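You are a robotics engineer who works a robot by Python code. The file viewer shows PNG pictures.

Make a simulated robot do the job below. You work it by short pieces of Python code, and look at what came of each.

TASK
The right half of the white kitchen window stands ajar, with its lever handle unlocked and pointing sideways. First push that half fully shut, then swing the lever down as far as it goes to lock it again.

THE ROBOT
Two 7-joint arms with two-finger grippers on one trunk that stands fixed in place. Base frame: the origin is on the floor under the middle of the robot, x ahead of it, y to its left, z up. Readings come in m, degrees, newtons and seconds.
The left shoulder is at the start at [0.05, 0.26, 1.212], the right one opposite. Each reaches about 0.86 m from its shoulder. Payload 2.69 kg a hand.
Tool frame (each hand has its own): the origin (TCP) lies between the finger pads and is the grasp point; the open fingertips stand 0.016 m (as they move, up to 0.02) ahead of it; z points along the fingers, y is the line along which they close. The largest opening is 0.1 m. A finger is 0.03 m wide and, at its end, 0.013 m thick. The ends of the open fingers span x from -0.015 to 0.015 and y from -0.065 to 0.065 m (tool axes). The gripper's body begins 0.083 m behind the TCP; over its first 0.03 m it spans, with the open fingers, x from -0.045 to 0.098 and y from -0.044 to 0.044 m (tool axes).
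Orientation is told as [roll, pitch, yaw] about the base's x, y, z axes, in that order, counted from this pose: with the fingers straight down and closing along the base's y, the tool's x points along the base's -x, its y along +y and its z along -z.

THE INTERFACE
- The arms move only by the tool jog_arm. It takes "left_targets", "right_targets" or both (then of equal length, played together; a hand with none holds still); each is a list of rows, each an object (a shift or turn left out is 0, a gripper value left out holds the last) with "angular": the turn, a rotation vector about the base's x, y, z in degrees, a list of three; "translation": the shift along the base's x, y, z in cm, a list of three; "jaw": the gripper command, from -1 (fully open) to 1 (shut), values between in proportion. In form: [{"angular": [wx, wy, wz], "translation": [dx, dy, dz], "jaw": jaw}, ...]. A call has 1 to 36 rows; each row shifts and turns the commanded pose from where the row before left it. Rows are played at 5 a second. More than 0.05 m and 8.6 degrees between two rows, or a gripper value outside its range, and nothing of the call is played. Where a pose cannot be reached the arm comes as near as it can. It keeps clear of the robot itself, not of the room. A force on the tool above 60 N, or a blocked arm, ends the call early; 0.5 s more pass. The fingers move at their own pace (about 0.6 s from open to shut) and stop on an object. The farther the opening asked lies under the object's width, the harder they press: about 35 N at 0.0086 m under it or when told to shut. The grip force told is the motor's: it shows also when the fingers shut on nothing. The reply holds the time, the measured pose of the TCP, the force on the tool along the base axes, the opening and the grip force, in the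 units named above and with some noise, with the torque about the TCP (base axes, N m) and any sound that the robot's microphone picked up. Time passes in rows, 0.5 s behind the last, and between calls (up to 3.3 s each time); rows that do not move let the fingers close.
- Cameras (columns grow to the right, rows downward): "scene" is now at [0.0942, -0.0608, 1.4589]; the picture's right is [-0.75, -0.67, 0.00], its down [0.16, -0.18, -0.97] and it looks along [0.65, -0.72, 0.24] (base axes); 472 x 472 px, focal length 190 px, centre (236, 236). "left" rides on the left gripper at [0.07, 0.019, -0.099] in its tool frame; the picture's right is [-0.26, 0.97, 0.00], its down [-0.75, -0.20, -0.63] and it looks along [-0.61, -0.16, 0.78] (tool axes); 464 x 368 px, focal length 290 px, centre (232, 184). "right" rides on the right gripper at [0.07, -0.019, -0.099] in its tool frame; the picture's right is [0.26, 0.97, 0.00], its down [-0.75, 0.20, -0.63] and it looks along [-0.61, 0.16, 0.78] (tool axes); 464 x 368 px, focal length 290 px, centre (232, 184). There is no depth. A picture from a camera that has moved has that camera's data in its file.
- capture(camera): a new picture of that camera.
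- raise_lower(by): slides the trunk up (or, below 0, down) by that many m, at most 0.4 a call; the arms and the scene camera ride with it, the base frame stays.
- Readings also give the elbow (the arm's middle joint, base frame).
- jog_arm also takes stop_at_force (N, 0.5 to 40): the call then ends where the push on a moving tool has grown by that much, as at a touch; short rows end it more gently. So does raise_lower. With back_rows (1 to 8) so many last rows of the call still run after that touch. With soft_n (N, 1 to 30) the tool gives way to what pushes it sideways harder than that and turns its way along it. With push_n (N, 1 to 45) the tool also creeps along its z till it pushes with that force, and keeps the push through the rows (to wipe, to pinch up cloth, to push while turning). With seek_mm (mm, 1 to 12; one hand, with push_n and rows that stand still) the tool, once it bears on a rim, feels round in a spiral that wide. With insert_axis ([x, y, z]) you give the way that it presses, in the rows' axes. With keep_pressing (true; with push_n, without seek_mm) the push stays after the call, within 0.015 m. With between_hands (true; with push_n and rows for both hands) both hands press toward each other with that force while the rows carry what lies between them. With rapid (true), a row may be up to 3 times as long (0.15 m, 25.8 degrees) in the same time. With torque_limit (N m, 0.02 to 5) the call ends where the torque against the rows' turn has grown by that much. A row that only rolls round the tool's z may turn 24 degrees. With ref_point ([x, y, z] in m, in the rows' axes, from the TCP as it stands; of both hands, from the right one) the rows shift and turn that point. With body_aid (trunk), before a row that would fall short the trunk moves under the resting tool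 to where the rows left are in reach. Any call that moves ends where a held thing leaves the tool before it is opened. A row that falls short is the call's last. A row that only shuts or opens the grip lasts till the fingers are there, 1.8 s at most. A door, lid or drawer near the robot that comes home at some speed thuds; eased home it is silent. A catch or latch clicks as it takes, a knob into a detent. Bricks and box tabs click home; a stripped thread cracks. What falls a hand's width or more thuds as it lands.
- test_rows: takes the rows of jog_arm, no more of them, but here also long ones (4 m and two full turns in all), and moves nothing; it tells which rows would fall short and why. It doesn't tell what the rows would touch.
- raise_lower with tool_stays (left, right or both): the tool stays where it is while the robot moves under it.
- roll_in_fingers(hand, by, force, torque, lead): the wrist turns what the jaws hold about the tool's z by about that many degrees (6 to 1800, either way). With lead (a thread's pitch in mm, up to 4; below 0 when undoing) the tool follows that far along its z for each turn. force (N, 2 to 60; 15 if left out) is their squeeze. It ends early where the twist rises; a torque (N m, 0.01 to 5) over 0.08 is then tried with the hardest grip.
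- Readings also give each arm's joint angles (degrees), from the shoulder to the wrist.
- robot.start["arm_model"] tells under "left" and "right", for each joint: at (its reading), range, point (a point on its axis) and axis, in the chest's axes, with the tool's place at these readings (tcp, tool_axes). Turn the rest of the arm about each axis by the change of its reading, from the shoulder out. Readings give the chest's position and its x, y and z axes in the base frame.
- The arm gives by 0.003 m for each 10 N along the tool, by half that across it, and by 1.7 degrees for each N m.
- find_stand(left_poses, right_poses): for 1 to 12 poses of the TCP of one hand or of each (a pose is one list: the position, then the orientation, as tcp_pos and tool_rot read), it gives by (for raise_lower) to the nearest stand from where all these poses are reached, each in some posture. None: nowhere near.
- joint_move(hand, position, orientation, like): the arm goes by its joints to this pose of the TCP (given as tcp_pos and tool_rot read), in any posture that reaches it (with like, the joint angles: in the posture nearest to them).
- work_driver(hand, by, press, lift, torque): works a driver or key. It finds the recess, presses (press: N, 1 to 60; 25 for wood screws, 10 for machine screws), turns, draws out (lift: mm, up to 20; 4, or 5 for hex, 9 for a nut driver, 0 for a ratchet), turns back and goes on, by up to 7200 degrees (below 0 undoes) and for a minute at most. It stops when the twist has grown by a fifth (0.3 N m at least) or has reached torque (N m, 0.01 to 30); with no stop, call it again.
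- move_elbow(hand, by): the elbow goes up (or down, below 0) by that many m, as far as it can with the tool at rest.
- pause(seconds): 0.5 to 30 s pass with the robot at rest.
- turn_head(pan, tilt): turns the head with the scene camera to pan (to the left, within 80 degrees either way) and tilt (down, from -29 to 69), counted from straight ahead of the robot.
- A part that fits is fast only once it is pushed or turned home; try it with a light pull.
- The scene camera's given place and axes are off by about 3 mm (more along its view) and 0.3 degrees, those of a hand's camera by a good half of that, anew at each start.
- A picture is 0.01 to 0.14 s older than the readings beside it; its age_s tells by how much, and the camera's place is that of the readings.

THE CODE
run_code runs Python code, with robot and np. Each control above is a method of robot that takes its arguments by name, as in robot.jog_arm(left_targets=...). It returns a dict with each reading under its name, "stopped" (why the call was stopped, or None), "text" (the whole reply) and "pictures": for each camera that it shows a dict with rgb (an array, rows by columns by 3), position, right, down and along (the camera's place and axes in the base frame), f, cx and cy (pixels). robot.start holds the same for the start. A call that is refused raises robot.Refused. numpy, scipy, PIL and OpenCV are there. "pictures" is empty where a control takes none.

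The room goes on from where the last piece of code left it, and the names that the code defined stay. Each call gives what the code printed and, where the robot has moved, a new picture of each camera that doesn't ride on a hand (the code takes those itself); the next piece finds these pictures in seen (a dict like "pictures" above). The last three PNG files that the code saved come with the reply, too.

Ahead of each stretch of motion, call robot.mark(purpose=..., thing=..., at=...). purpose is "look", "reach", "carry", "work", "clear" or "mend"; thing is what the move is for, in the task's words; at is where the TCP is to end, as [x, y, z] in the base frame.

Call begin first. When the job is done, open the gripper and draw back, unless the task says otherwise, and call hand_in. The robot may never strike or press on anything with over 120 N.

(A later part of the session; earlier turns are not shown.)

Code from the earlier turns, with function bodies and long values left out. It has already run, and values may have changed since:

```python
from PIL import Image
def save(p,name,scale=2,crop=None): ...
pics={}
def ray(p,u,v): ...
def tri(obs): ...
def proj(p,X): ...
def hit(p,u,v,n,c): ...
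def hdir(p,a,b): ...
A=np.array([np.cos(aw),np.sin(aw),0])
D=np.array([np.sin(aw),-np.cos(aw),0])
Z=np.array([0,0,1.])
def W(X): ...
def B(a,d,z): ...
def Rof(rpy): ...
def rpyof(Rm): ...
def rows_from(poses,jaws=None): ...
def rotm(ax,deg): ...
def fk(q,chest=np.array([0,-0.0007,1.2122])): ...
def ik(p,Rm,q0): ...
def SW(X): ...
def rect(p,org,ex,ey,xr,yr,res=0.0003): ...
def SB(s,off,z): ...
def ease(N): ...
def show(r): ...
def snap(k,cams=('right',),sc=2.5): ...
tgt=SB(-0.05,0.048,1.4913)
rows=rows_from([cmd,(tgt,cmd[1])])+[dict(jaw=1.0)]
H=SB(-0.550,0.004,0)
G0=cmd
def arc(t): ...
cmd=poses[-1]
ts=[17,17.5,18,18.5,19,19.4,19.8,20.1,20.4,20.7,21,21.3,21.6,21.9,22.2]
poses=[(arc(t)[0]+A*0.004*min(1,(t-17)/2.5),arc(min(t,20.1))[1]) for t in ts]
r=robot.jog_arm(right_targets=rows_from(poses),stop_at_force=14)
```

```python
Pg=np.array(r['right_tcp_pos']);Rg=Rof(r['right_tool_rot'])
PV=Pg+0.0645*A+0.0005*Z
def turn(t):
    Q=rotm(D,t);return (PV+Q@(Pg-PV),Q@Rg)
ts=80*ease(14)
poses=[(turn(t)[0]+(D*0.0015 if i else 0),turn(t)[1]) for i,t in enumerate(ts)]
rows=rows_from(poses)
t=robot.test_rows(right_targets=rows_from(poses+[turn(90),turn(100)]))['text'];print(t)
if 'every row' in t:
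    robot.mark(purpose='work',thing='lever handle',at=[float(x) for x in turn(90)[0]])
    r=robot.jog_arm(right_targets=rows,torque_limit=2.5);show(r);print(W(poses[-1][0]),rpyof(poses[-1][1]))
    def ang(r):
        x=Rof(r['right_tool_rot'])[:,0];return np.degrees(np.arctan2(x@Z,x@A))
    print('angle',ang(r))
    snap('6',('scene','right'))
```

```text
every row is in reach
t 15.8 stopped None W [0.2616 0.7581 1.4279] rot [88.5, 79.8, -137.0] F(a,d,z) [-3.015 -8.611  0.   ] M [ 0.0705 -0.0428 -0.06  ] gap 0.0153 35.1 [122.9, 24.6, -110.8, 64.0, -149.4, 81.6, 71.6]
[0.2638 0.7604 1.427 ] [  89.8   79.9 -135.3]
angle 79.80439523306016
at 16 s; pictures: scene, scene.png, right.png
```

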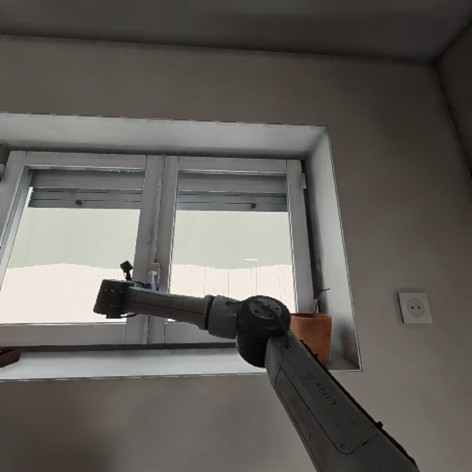

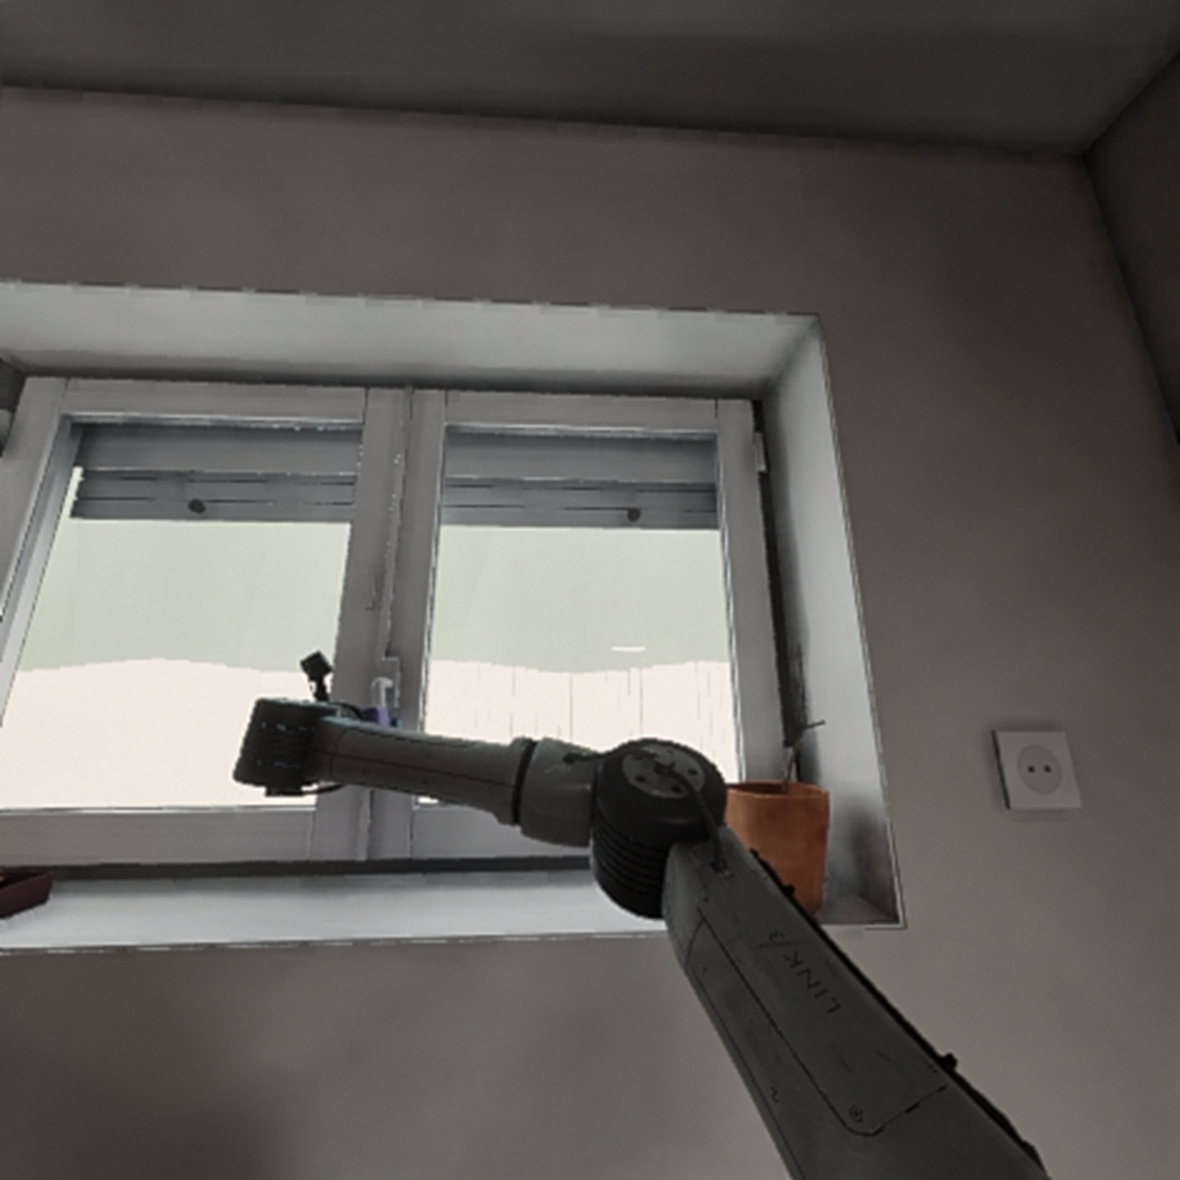

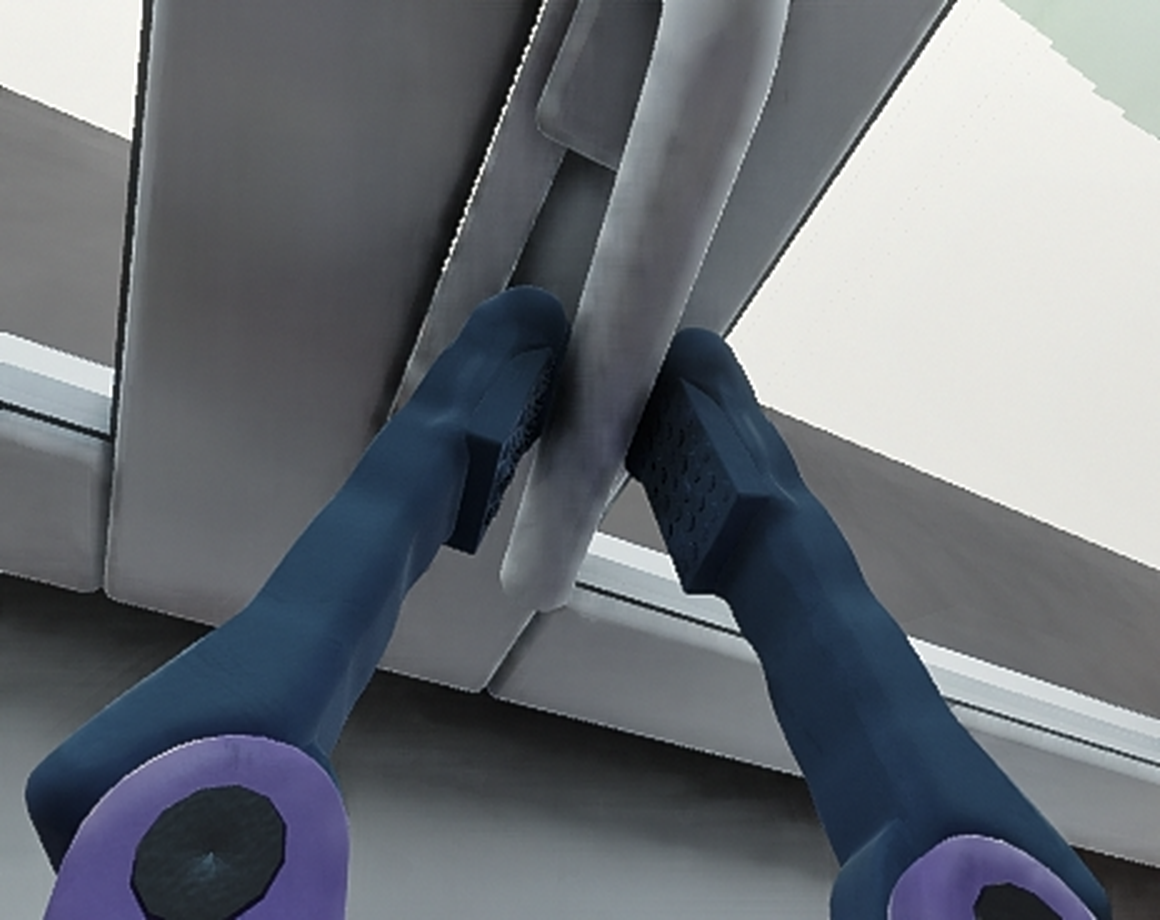

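```python
ts=[80,83,86,88,90,91.5,93,94.5,96,97.5,99,100.5]
poses=[turn(t) for t in ts]
r=robot.jog_arm(right_targets=rows_from(poses),torque_limit=0.7,stop_at_force=10);show(r);print('angle',ang(r))
snap('7',('scene','right'))
R7=pics['right7']
a=rect(R7,B(0.2745,0.755,1.49),-A,-Z,(-.08,.08),(-.03,.2),.00025)
Image.fromarray(a).save('a.png')
```

```text
t 17.7 stopped stopped in row 7 (right hand): the torque grew by the amount asked; the commanded pose is now the measured one W [0.2727 0.7591 1.4282] rot [-57.3, 89.5, 76.8] F(a,d,z) [-3.6962 -3.6577 -0.4   ] M [ 0.005  -0.4031 -0.05  ] gap 0.0148 35.1 [122.8, 21.9, -112.4, 60.6, -148.0, 80.7, 82.7]
  > heard: click
  > stopped in row 7 (right hand): the torque grew by the amount asked; the commanded pose is now the measured one
angle 90.42356399688272
at 18 s; pictures: scene, scene.png, right.png, a.png
```

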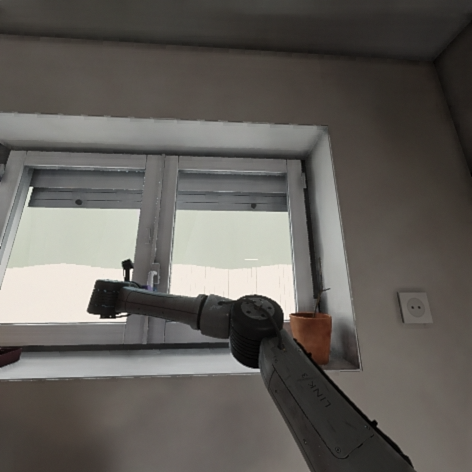

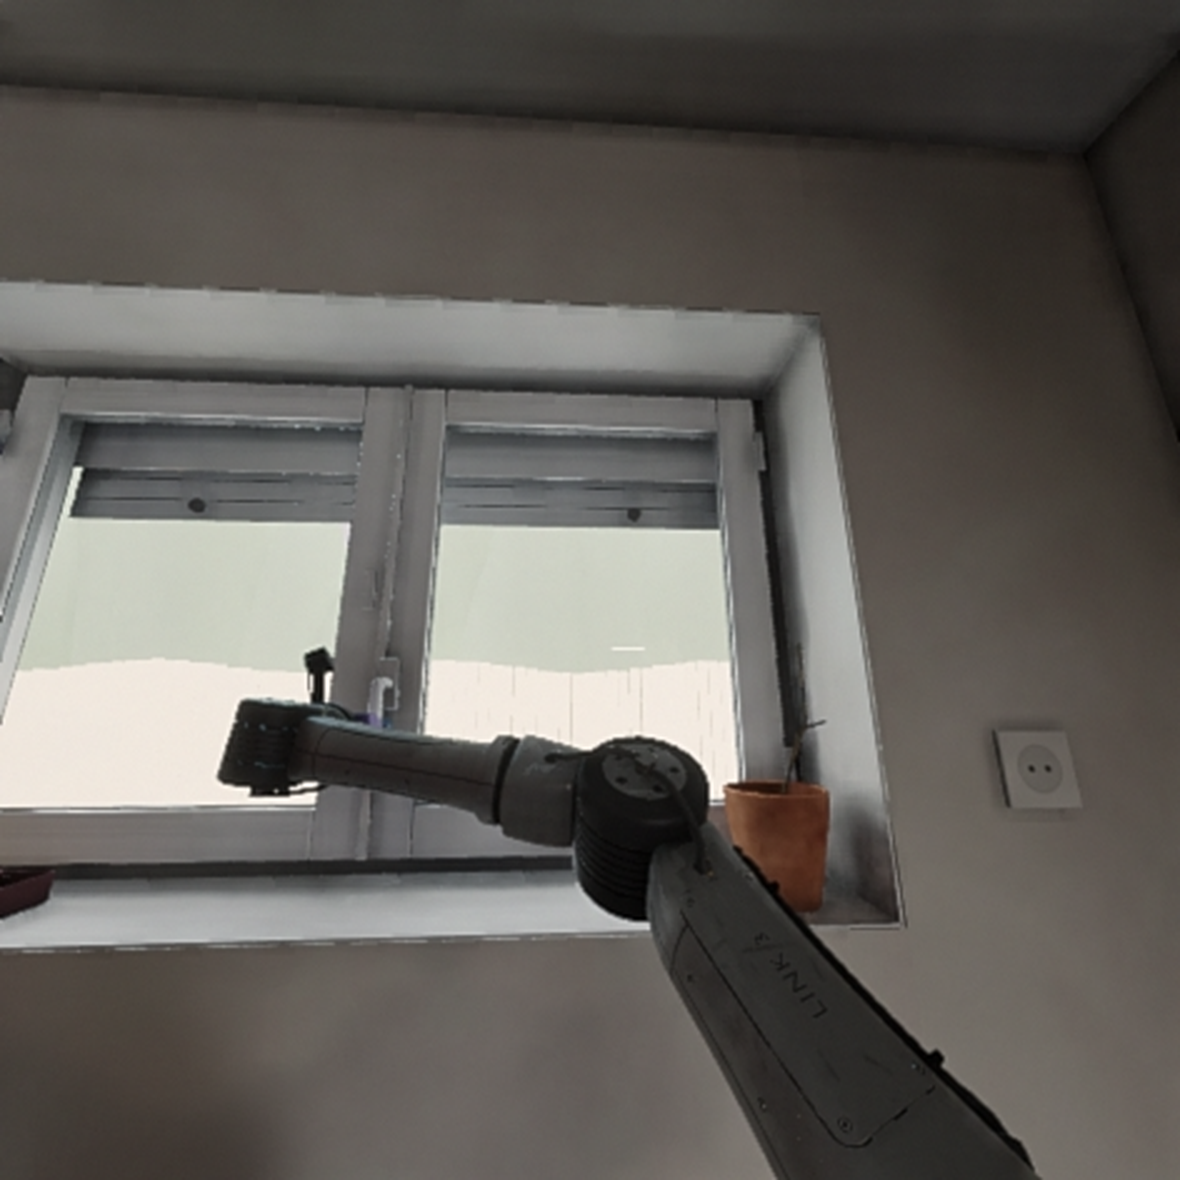

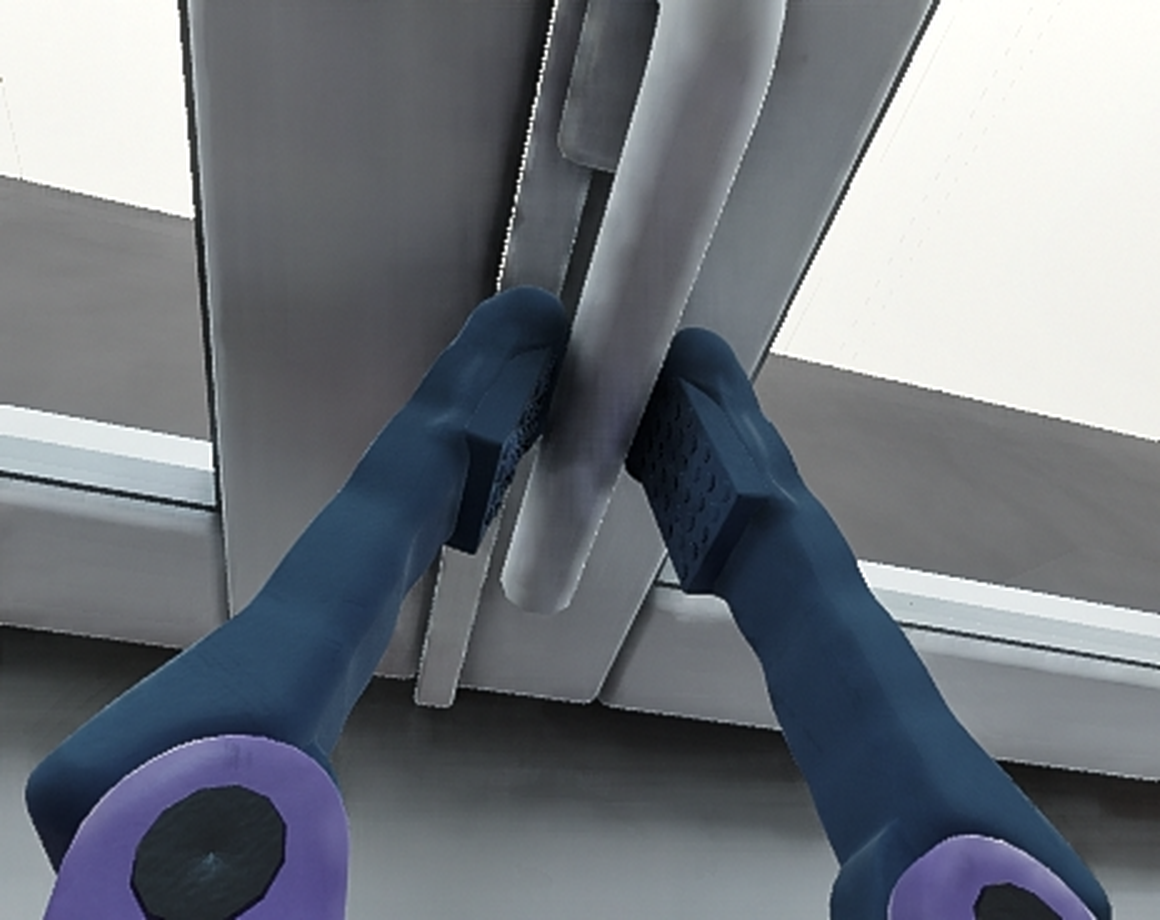

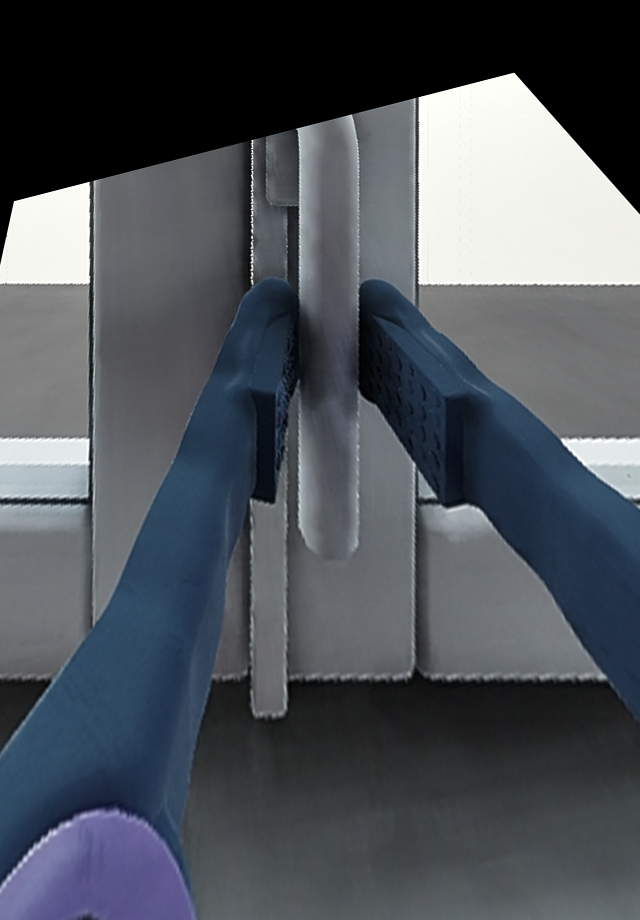

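```python
Pn=np.array(r['right_tcp_pos']);Rn=turn(90)[1]
ss=ease(9)
poses=[(Pn-D*0.19*s-Z*0.04*max(0,(s-.25)/.75)**1.5,Rn) for s in ss]
rows=[dict(jaw=-0.4)]+rows_from(poses,[-1]*9)
t=robot.test_rows(right_targets=rows)['text'];print(t)
if 'every row' in t:
    robot.mark(purpose='clear',thing='lever handle',at=[float(x) for x in poses[-1][0]])
    r=robot.jog_arm(right_targets=rows);show(r)
    snap('8',('scene','right'))
    a=rect(pics['right8'],B(0.2745,0.755,1.49),-A,-Z,(-.12,.12),(-.08,.25),.0004)
    b=rect(pics['scene8'],B(0.2745,0.755,1.49),-A,-Z,(-.12,.12),(-.08,.25),.0004)
    Image.fromarray(np.hstack([a,b])).save('a.png')
```

```text
every row is in reach
t 21.4 stopped None W [0.2756 0.5693 1.3866] rot [-65.0, 88.7, 69.2] F(a,d,z) [-0.2799  0.5672  0.3   ] M [-0.0284 -0.014  -0.02  ] gap 0.1002 0.1 [134.8, 15.8, -118.2, 91.5, -133.1, 105.9, 102.3]
at 21 s; pictures: scene, scene.png, right.png, a.png
```

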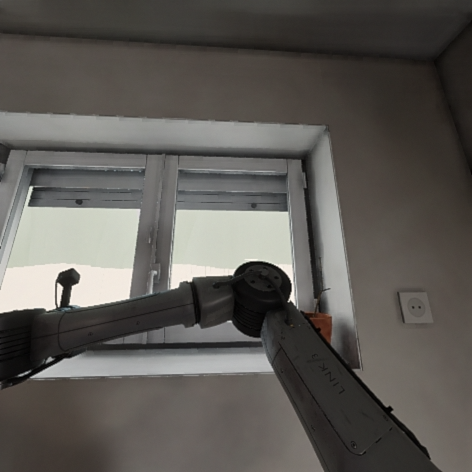

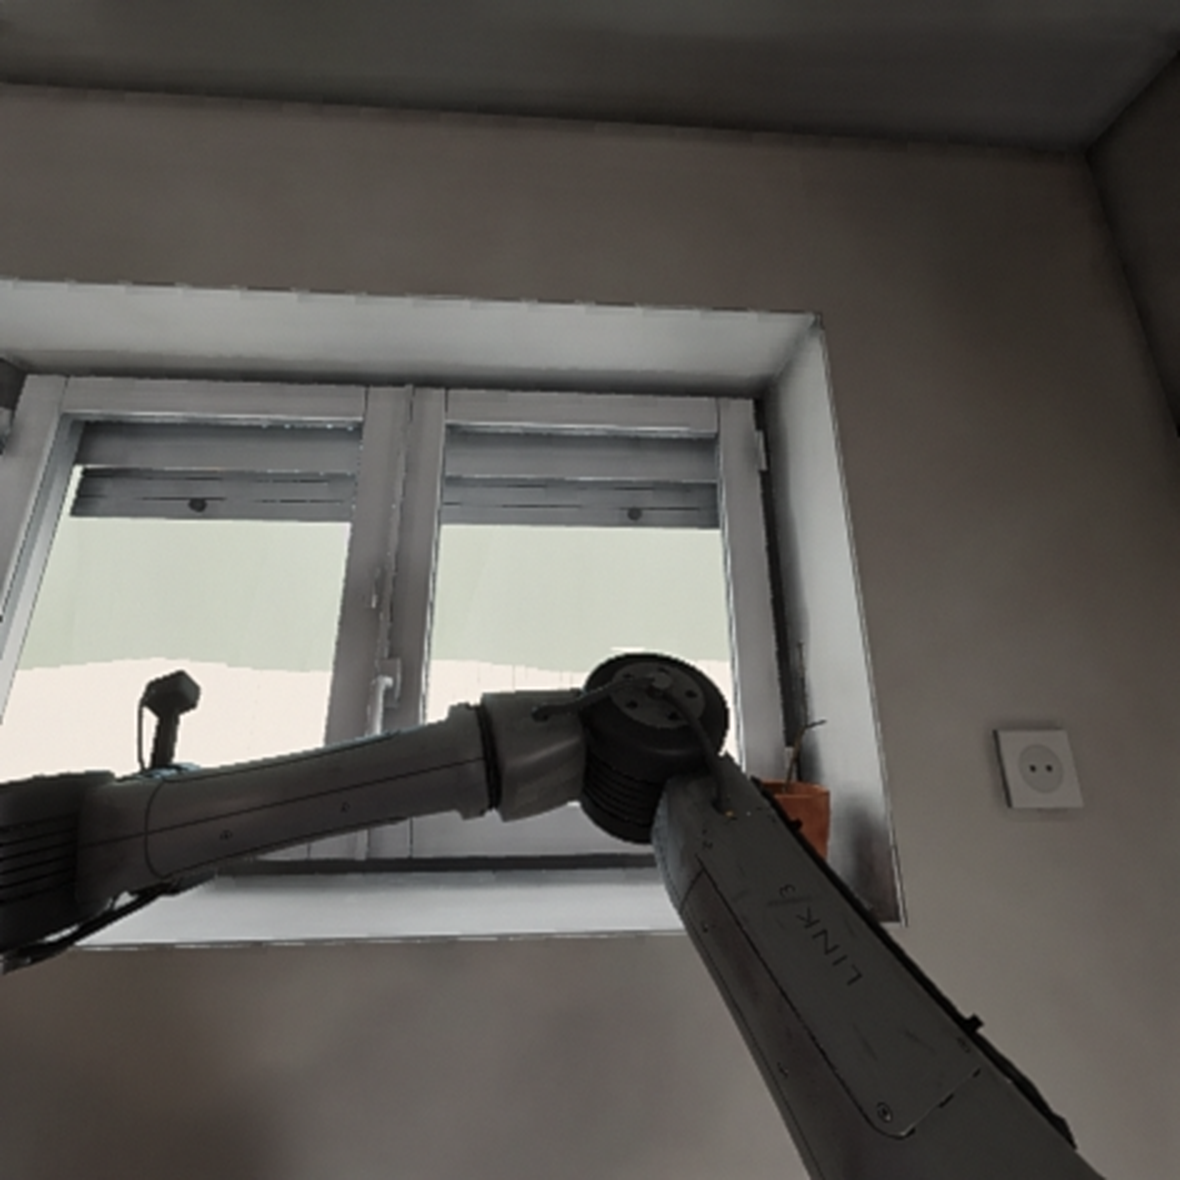

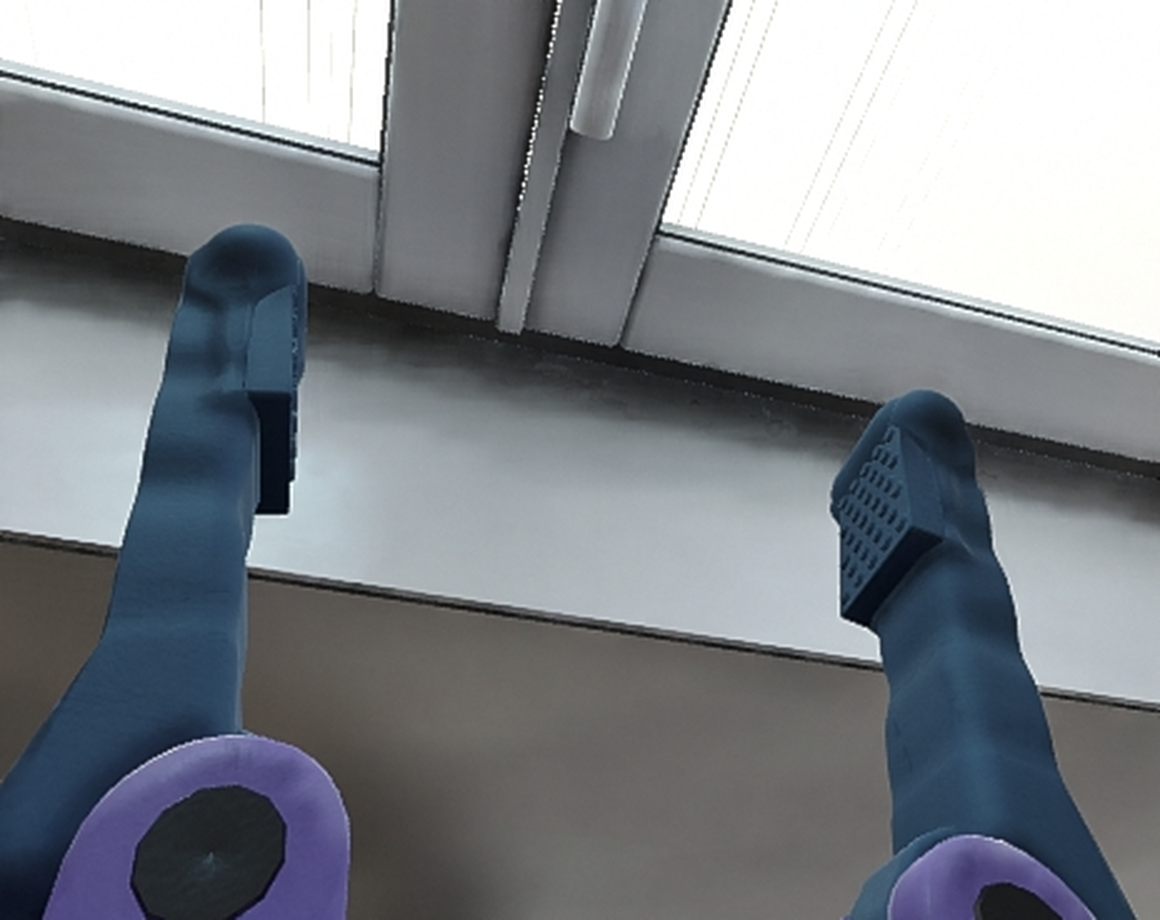

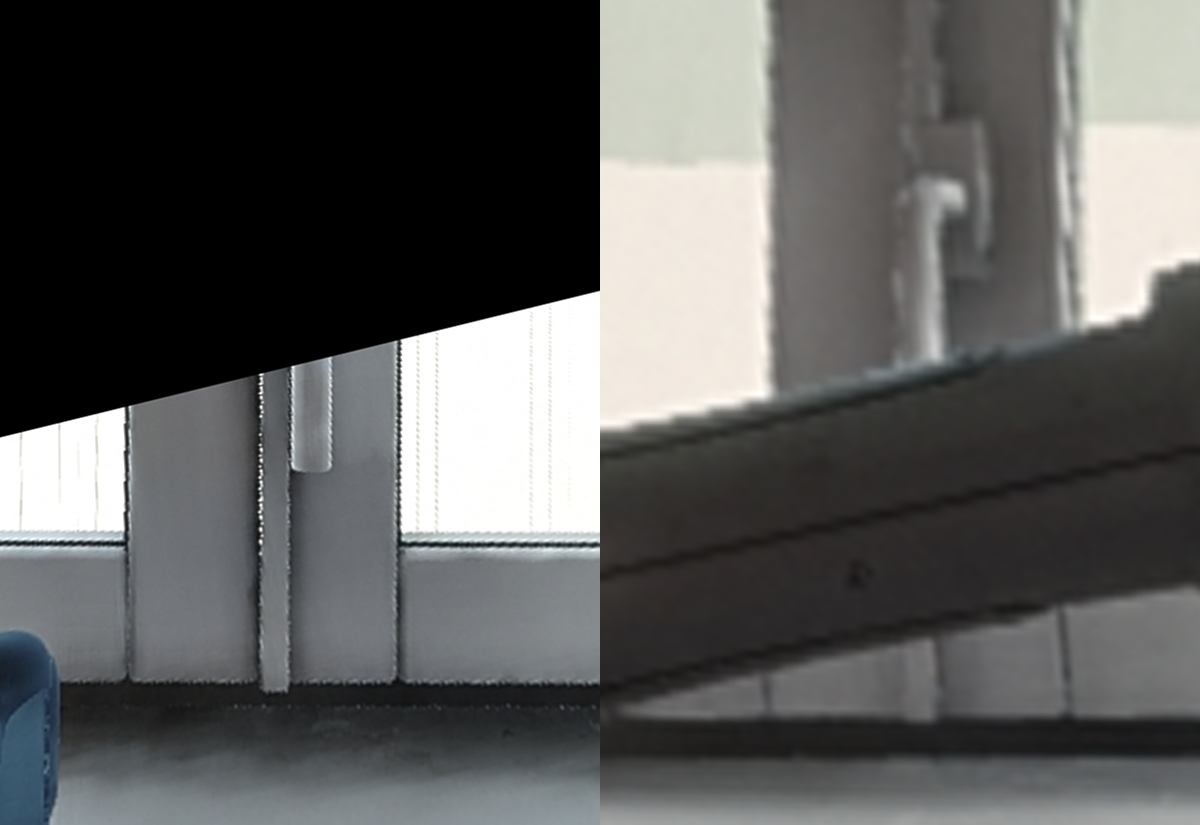

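Request:
hand_in()

```text
Handed in.
```

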